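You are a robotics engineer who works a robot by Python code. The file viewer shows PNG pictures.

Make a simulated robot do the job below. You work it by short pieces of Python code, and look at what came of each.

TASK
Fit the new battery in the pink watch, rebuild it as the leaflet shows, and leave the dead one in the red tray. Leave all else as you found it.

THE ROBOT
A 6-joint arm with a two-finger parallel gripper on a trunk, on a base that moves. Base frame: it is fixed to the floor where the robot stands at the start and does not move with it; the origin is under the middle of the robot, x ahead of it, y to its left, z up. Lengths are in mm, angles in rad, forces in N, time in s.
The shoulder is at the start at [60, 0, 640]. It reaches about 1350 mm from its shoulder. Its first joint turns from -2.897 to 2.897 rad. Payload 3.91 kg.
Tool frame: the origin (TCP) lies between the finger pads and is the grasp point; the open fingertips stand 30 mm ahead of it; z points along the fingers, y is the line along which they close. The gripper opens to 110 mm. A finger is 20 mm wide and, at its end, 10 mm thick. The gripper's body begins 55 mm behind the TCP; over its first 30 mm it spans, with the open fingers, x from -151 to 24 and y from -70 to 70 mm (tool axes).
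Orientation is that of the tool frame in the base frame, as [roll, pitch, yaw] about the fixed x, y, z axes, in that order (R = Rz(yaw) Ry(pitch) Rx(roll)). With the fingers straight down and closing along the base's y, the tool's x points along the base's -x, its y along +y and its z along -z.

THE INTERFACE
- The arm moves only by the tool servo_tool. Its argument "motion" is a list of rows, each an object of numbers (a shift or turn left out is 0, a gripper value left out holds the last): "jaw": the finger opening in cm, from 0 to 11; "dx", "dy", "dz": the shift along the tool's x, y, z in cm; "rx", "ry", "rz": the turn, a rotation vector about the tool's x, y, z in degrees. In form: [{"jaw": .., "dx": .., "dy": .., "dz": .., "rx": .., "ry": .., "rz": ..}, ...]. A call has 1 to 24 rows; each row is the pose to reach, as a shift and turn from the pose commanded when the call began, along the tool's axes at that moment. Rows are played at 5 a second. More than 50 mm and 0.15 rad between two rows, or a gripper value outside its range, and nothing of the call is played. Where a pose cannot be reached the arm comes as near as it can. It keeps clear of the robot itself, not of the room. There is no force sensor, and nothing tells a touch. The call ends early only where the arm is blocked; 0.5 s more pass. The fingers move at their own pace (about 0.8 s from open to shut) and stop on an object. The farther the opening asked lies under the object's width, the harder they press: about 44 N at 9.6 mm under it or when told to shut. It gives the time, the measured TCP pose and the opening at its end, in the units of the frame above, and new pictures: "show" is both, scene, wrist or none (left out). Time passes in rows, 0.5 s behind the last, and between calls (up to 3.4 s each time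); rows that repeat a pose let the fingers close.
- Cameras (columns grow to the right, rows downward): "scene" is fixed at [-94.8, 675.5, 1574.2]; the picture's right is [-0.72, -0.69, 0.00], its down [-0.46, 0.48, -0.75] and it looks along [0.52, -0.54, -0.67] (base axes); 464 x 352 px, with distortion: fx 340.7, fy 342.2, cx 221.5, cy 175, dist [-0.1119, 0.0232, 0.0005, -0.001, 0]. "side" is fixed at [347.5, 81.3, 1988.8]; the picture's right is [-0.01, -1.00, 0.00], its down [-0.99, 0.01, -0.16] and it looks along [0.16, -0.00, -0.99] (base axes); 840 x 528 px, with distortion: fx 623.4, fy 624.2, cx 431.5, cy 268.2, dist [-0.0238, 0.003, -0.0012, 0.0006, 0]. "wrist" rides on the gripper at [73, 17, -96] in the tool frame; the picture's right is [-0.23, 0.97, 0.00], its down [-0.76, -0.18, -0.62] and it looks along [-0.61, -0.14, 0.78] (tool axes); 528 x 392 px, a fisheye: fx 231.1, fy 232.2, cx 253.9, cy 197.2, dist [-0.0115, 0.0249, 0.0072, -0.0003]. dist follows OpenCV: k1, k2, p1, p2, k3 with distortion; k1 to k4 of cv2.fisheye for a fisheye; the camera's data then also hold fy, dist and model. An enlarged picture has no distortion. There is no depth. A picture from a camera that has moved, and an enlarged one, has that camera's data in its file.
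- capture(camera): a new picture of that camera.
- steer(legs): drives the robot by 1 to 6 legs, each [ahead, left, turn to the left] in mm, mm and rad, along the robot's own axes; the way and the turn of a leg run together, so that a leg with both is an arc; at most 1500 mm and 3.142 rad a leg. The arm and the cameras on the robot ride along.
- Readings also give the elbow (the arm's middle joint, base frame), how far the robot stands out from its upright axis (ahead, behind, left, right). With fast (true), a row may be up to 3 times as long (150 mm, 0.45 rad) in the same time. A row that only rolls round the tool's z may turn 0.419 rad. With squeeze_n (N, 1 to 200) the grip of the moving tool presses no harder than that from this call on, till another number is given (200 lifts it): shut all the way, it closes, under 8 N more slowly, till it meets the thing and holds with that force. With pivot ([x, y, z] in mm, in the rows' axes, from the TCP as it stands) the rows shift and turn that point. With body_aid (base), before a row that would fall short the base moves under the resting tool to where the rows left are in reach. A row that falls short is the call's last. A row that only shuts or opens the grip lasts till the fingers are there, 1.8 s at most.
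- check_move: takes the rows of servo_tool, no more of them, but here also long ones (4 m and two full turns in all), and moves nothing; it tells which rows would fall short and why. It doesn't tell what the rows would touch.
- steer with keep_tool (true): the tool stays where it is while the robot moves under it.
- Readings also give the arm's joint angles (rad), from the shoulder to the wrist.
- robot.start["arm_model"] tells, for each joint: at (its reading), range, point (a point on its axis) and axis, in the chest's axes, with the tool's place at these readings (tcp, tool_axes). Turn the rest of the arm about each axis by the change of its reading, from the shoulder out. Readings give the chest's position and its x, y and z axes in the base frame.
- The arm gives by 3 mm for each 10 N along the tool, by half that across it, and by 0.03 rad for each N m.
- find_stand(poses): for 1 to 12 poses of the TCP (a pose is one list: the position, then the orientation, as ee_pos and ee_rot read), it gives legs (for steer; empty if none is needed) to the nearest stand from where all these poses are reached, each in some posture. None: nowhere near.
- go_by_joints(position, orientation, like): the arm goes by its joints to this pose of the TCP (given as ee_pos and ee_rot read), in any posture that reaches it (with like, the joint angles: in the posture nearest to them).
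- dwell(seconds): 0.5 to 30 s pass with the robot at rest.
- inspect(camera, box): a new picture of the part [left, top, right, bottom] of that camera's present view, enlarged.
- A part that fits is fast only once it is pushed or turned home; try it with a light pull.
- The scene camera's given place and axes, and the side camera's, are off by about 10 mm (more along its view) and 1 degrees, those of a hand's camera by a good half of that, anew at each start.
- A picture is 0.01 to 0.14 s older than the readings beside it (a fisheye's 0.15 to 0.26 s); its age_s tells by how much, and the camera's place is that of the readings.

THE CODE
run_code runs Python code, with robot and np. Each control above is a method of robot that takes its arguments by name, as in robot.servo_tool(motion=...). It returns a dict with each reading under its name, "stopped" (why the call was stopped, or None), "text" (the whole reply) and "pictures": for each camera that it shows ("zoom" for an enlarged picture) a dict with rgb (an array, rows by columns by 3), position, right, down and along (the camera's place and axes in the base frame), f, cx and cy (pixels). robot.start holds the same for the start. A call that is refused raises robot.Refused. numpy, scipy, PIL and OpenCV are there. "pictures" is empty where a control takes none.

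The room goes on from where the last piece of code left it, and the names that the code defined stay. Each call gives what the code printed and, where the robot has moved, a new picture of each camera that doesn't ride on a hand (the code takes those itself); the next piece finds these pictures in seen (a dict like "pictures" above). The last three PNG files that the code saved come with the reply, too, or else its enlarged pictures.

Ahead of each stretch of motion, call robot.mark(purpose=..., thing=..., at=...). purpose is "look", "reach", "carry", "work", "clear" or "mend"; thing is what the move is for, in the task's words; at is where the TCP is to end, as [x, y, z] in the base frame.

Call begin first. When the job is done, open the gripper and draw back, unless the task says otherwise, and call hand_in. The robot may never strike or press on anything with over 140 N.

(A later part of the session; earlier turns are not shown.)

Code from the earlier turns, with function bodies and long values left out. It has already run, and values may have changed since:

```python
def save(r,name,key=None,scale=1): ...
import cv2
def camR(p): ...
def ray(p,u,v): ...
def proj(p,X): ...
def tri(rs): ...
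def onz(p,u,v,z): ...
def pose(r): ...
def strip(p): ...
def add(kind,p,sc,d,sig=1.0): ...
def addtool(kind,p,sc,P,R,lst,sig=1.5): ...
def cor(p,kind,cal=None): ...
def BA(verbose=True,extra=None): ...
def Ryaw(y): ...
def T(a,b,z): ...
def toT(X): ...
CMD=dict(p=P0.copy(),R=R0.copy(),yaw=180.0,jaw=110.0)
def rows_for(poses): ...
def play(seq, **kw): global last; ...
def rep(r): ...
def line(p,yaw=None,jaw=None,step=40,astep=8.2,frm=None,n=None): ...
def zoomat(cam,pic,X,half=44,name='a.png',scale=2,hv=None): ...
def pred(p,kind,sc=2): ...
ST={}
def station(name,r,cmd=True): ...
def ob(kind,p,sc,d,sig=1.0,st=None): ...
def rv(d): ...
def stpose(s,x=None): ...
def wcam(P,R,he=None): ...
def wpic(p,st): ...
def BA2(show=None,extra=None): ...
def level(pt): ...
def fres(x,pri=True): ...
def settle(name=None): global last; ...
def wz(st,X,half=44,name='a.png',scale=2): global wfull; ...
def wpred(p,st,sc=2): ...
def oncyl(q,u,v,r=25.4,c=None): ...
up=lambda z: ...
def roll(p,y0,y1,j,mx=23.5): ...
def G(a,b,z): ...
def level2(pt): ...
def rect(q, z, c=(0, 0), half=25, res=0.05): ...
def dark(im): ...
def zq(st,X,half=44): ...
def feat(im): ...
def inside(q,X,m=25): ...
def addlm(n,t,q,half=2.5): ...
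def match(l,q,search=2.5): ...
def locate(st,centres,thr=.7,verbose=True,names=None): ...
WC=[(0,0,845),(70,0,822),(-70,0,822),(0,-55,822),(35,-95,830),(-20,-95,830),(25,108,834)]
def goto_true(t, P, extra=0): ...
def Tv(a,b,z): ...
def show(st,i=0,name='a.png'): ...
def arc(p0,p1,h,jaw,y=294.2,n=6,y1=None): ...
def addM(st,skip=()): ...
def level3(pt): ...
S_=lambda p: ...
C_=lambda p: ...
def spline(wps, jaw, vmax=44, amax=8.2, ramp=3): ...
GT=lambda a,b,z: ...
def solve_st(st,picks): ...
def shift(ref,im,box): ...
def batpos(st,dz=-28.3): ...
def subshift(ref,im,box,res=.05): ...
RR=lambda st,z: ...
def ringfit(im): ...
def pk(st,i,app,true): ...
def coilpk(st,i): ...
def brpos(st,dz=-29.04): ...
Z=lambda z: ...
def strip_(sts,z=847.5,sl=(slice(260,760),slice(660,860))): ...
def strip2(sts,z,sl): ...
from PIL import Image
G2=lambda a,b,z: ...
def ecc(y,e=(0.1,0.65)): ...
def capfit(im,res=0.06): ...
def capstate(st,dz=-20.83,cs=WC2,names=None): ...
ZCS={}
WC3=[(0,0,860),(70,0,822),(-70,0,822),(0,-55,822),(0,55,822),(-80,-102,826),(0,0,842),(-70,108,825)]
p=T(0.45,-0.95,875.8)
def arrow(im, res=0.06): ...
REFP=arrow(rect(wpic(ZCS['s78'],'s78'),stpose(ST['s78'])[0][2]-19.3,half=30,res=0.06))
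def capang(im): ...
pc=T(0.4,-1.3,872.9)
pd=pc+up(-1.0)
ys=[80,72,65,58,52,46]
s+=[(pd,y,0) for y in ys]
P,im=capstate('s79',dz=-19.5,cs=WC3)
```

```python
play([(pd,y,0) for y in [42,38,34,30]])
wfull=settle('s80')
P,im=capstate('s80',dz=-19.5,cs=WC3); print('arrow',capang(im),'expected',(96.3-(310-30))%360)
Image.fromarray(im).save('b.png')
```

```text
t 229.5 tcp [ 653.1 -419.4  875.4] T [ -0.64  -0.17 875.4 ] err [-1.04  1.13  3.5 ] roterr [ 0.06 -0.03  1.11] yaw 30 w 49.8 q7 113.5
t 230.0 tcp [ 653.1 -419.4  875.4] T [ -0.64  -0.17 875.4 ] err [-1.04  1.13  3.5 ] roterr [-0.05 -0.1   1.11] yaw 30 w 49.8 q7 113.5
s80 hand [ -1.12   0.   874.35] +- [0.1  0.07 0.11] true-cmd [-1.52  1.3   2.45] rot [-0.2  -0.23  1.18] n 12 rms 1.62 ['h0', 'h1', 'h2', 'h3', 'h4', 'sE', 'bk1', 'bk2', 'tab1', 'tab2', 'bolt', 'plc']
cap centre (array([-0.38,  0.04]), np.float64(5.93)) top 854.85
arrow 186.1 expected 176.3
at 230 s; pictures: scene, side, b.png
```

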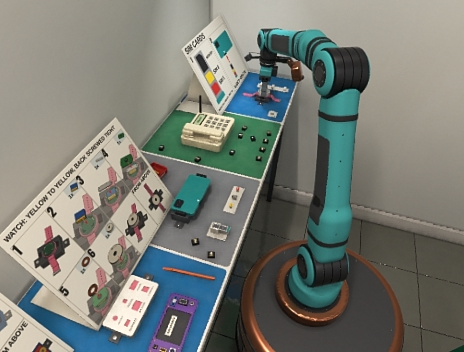

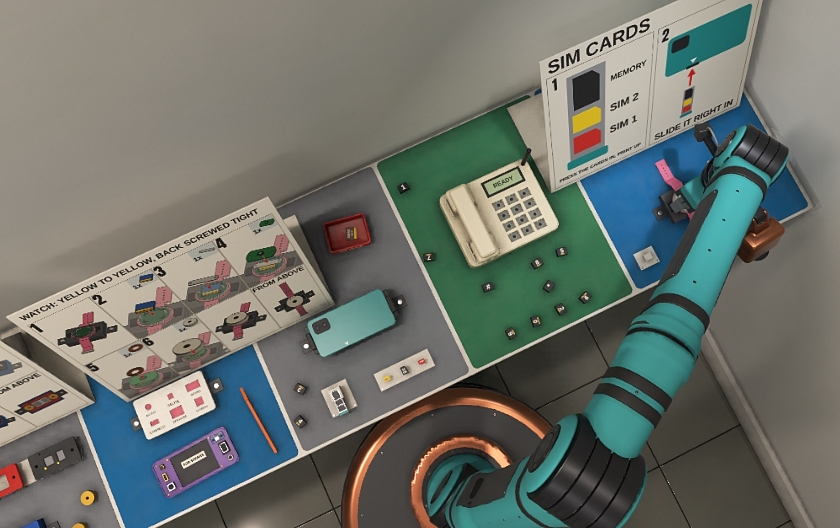

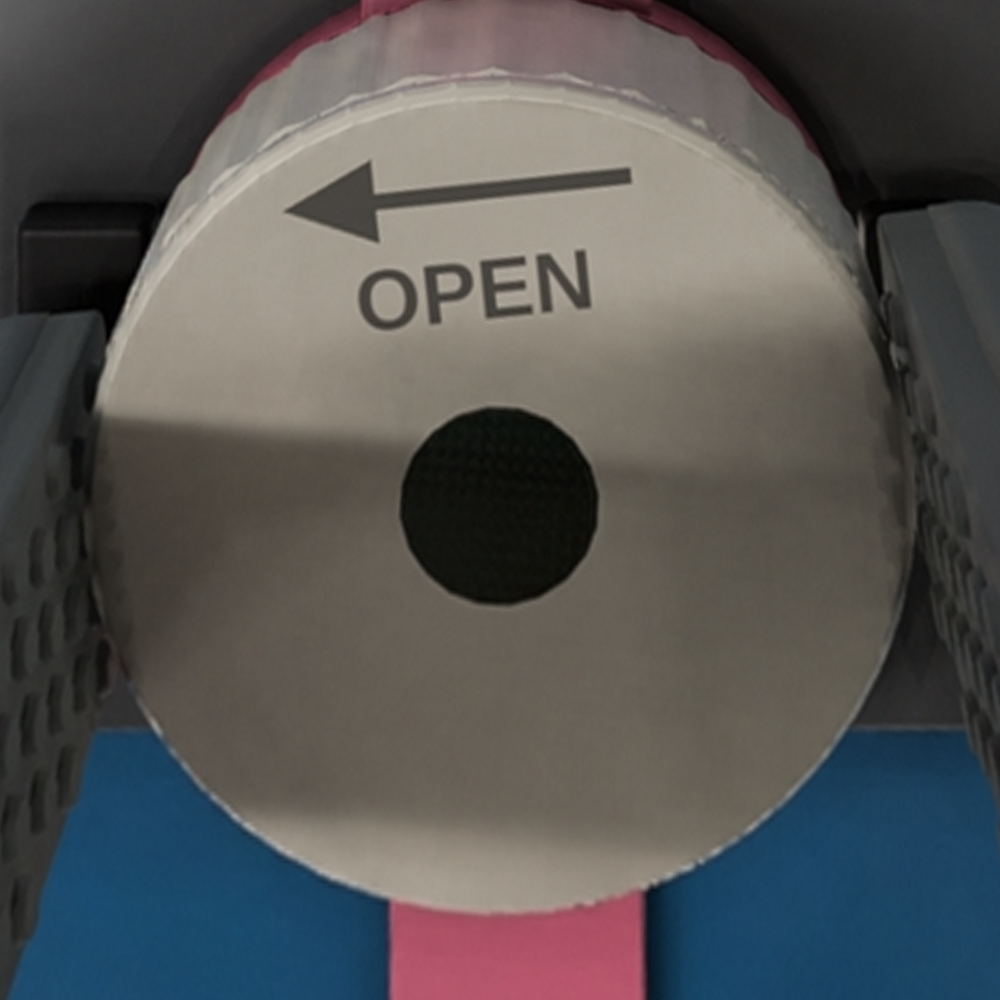

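```python
play([(pd,y,0) for y in [29,26,23,20]],squeeze_n=200)
wfull=settle('s81')
P,im=capstate('s81',dz=-19.5,cs=WC3); print('arrow',capang(im))
Image.fromarray(im).save('b.png')
```

```text
t 231.3 tcp [ 653.3 -419.2  875.3] T [ -0.37  -0.07 875.3 ] err [-0.77  1.23  3.4 ] roterr [0.03 0.01 1.49] yaw 20 w 49.1 q7 123.2
t 231.8 tcp [ 653.3 -419.2  875.3] T [ -0.37  -0.07 875.3 ] err [-0.77  1.23  3.4 ] roterr [0.03 0.01 1.49] yaw 20 w 49.0 q7 123.3
s81 hand [ -0.85   0.12 874.27] +- [0.1  0.11 0.11] true-cmd [-1.25  1.42  2.37] rot [-0.09 -0.17  1.45] n 11 rms 1.65 ['h0', 'h1', 'h2', 'h3', 'h4', 'sE', 'bk1', 'bk2', 'tab1', 'tab2', 'bolt']
cap centre (array([-0.57,  0.1 ]), np.float64(5.945)) top 854.77
arrow 186.1
at 232 s; pictures: scene, side, b.png
```

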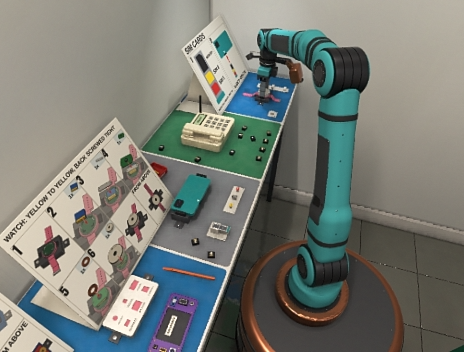

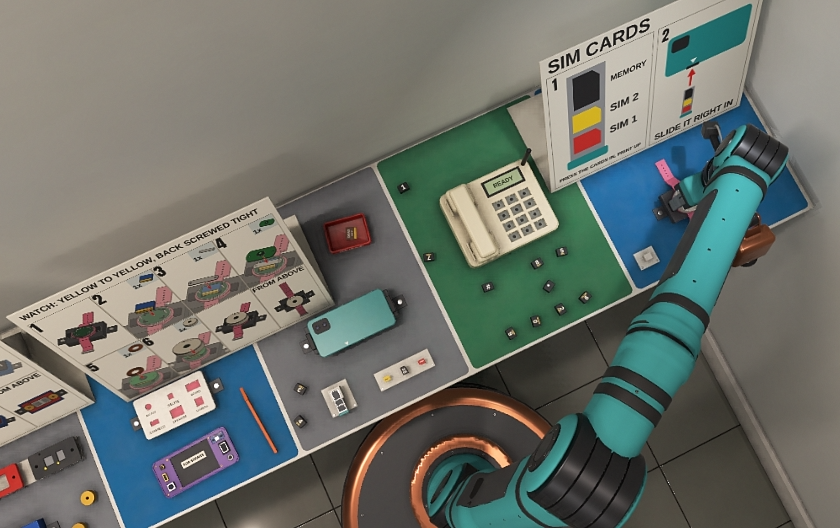

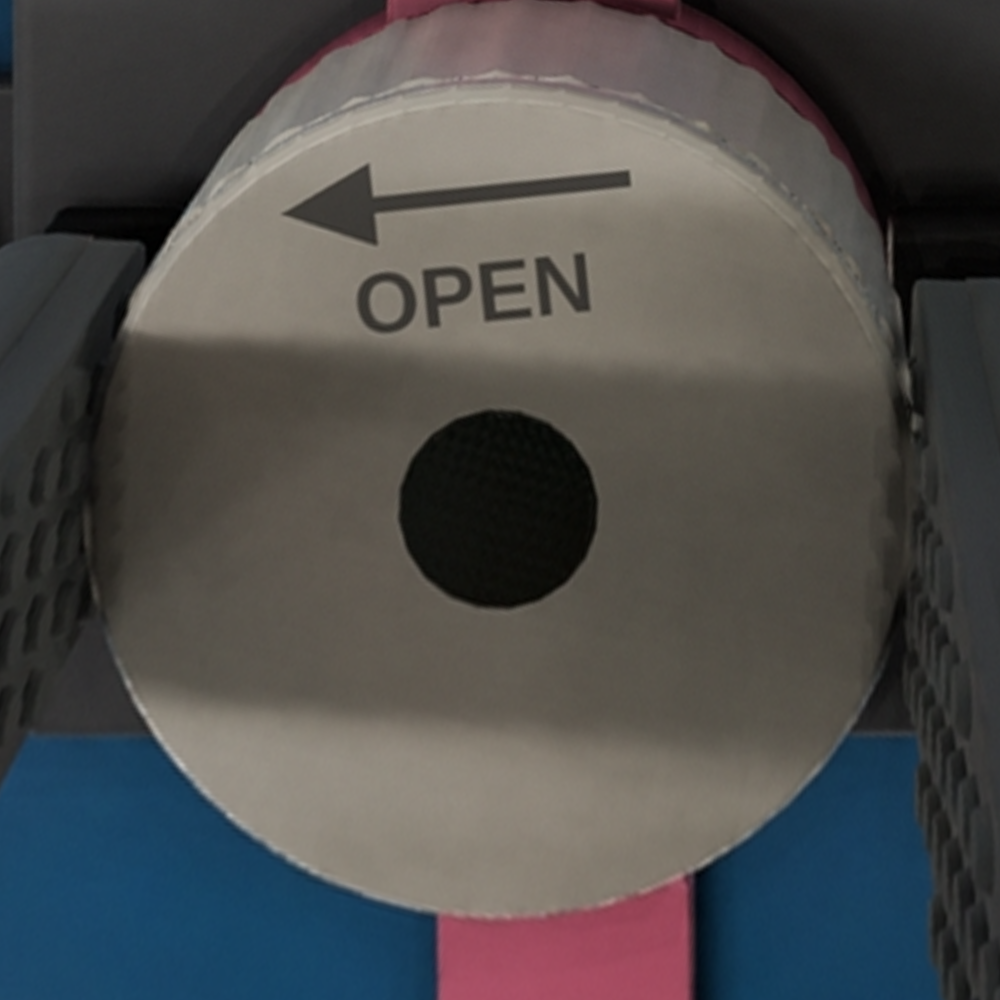

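```python
robot.mark(purpose='clear',thing='pink watch',at=T(-70,0,1010).tolist())
p0=CMD['p'].copy()
seq=[(p0,20,66),(p0+up(6),20,66),(p0+up(20),20,66)]
seq+=spline([(p0+up(20),20),(G(-4,0,925),20),(G(-35,0,980),20),(G(-70,0,1010),20)],66,vmax=36,ramp=2)
play(seq)
wfull=settle('s82')
Image.fromarray(wfull['rgb']).resize((1056,784),Image.LANCZOS).save('w.png')
r1=robot.inspect(camera='side',box=[590,130,810,290]); save(r1,'a.png')
r2=robot.inspect(camera='side',box=[300,200,400,270]); save(r2,'b.png')
```

```text
t 234.4 tcp [ 590.6 -448.1 1011.1] T [ -69.41   -0.73 1011.1 ] err [0.49 0.67 3.3 ] roterr [ 0.19  0.07 -0.12] yaw 20.0 w 65.9 q7 119.8
t 234.9 tcp [ 590.5 -448.1 1011.1] T [ -69.5    -0.69 1011.1 ] err [0.4  0.71 3.3 ] roterr [ 0.17  0.12 -0.12] yaw 20.0 w 65.9 q7 119.8
at 235 s; pictures: scene, side, w.png, a.png, b.png
```

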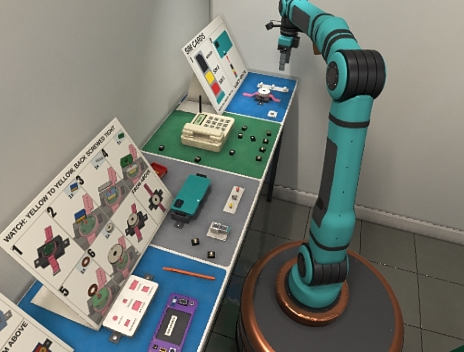

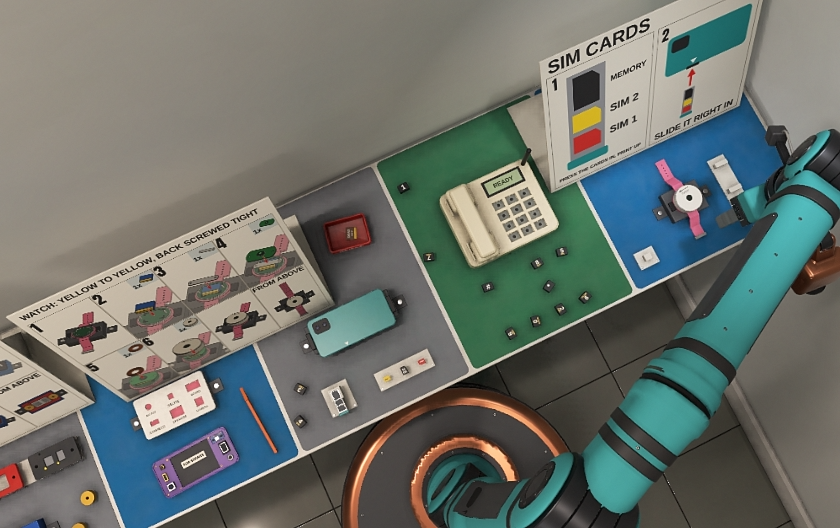

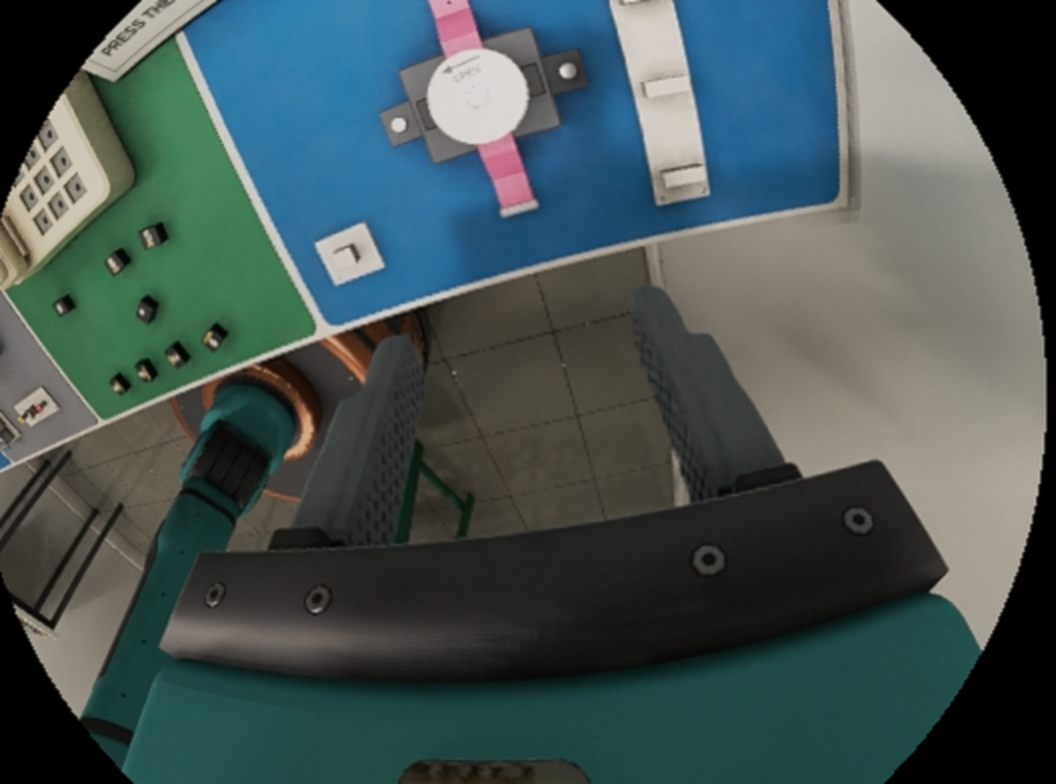

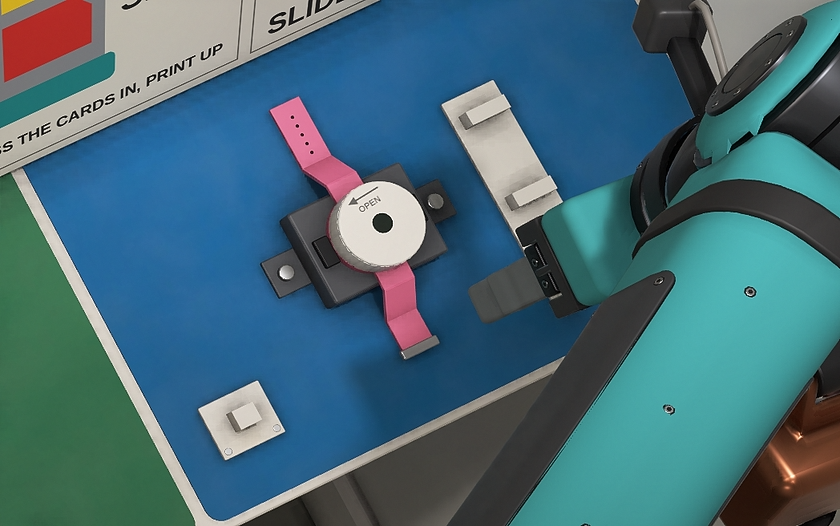

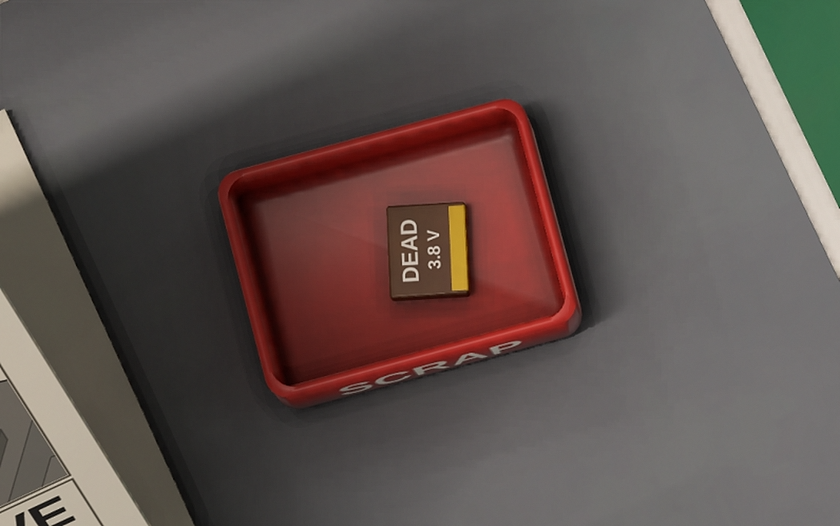

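```python
a0=robot.start['pictures']['side']['rgb'] if 'side' in robot.start['pictures'] else None
a1=robot.capture(camera='side')['pictures']['side']['rgb']
if a0 is not None:
    d=np.abs(cv2.GaussianBlur(a0,(0,0),1).astype(int)-cv2.GaussianBlur(a1,(0,0),1).astype(int)).max(2)
    Image.fromarray(np.vstack([a0,np.dstack([np.clip(d*3,0,255).astype('u1')]*3)])).save('a.png')
save(robot.inspect(camera='side',box=[0,190,345,410]),'b.png',scale=1.5)
save(robot.inspect(camera='scene',box=[240,70,300,115]),'c.png',scale=2)
```

```text
at 235 s; pictures: a.png, b.png, c.png
```

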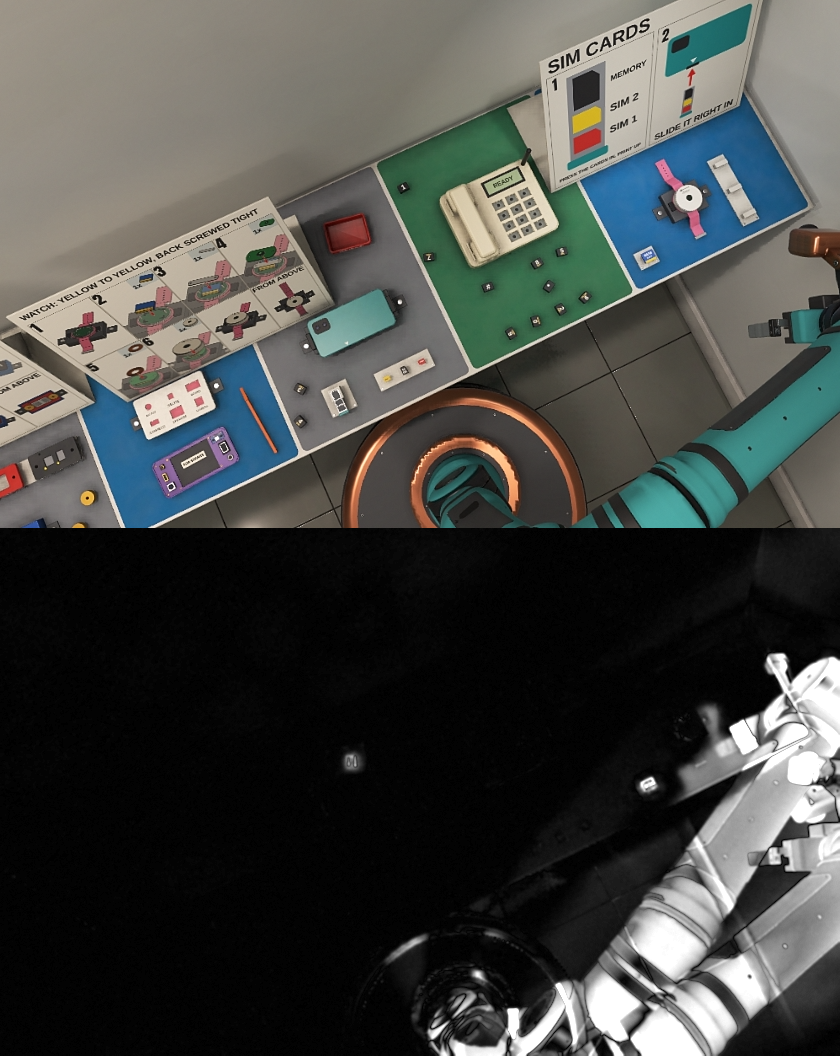

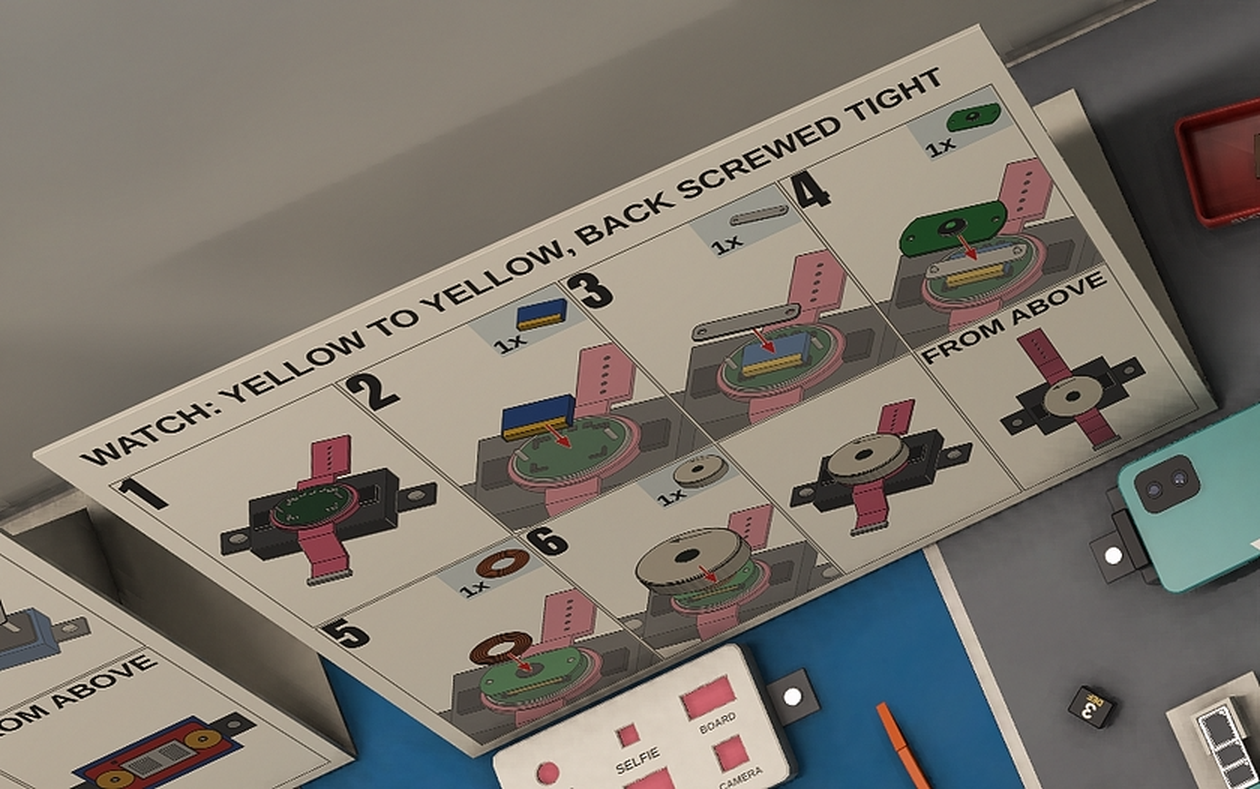

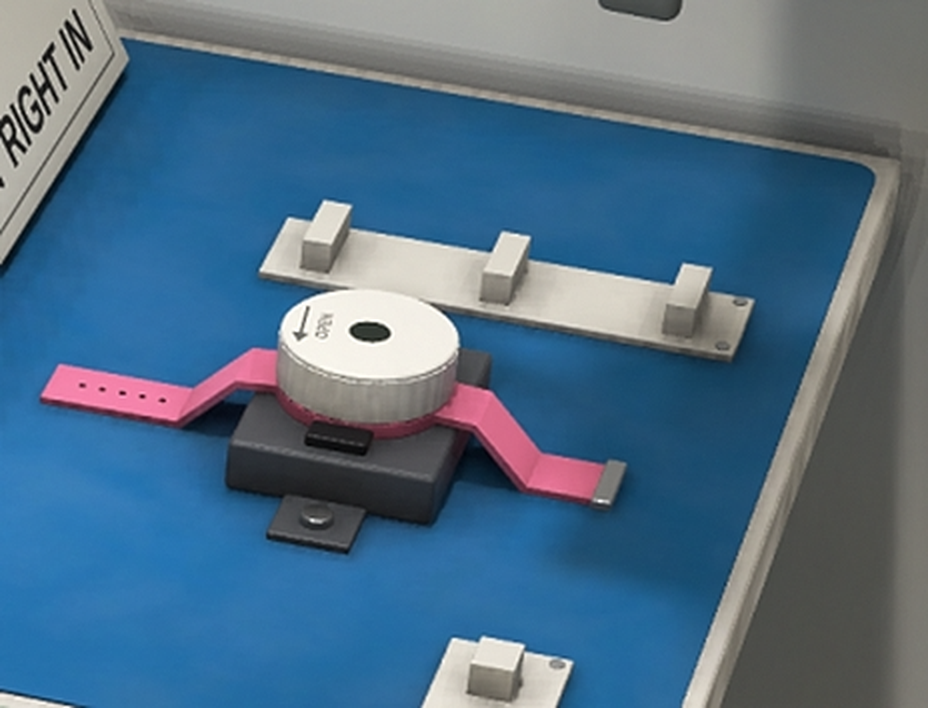

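Request:
hand_in()

```text
Handed in.
```

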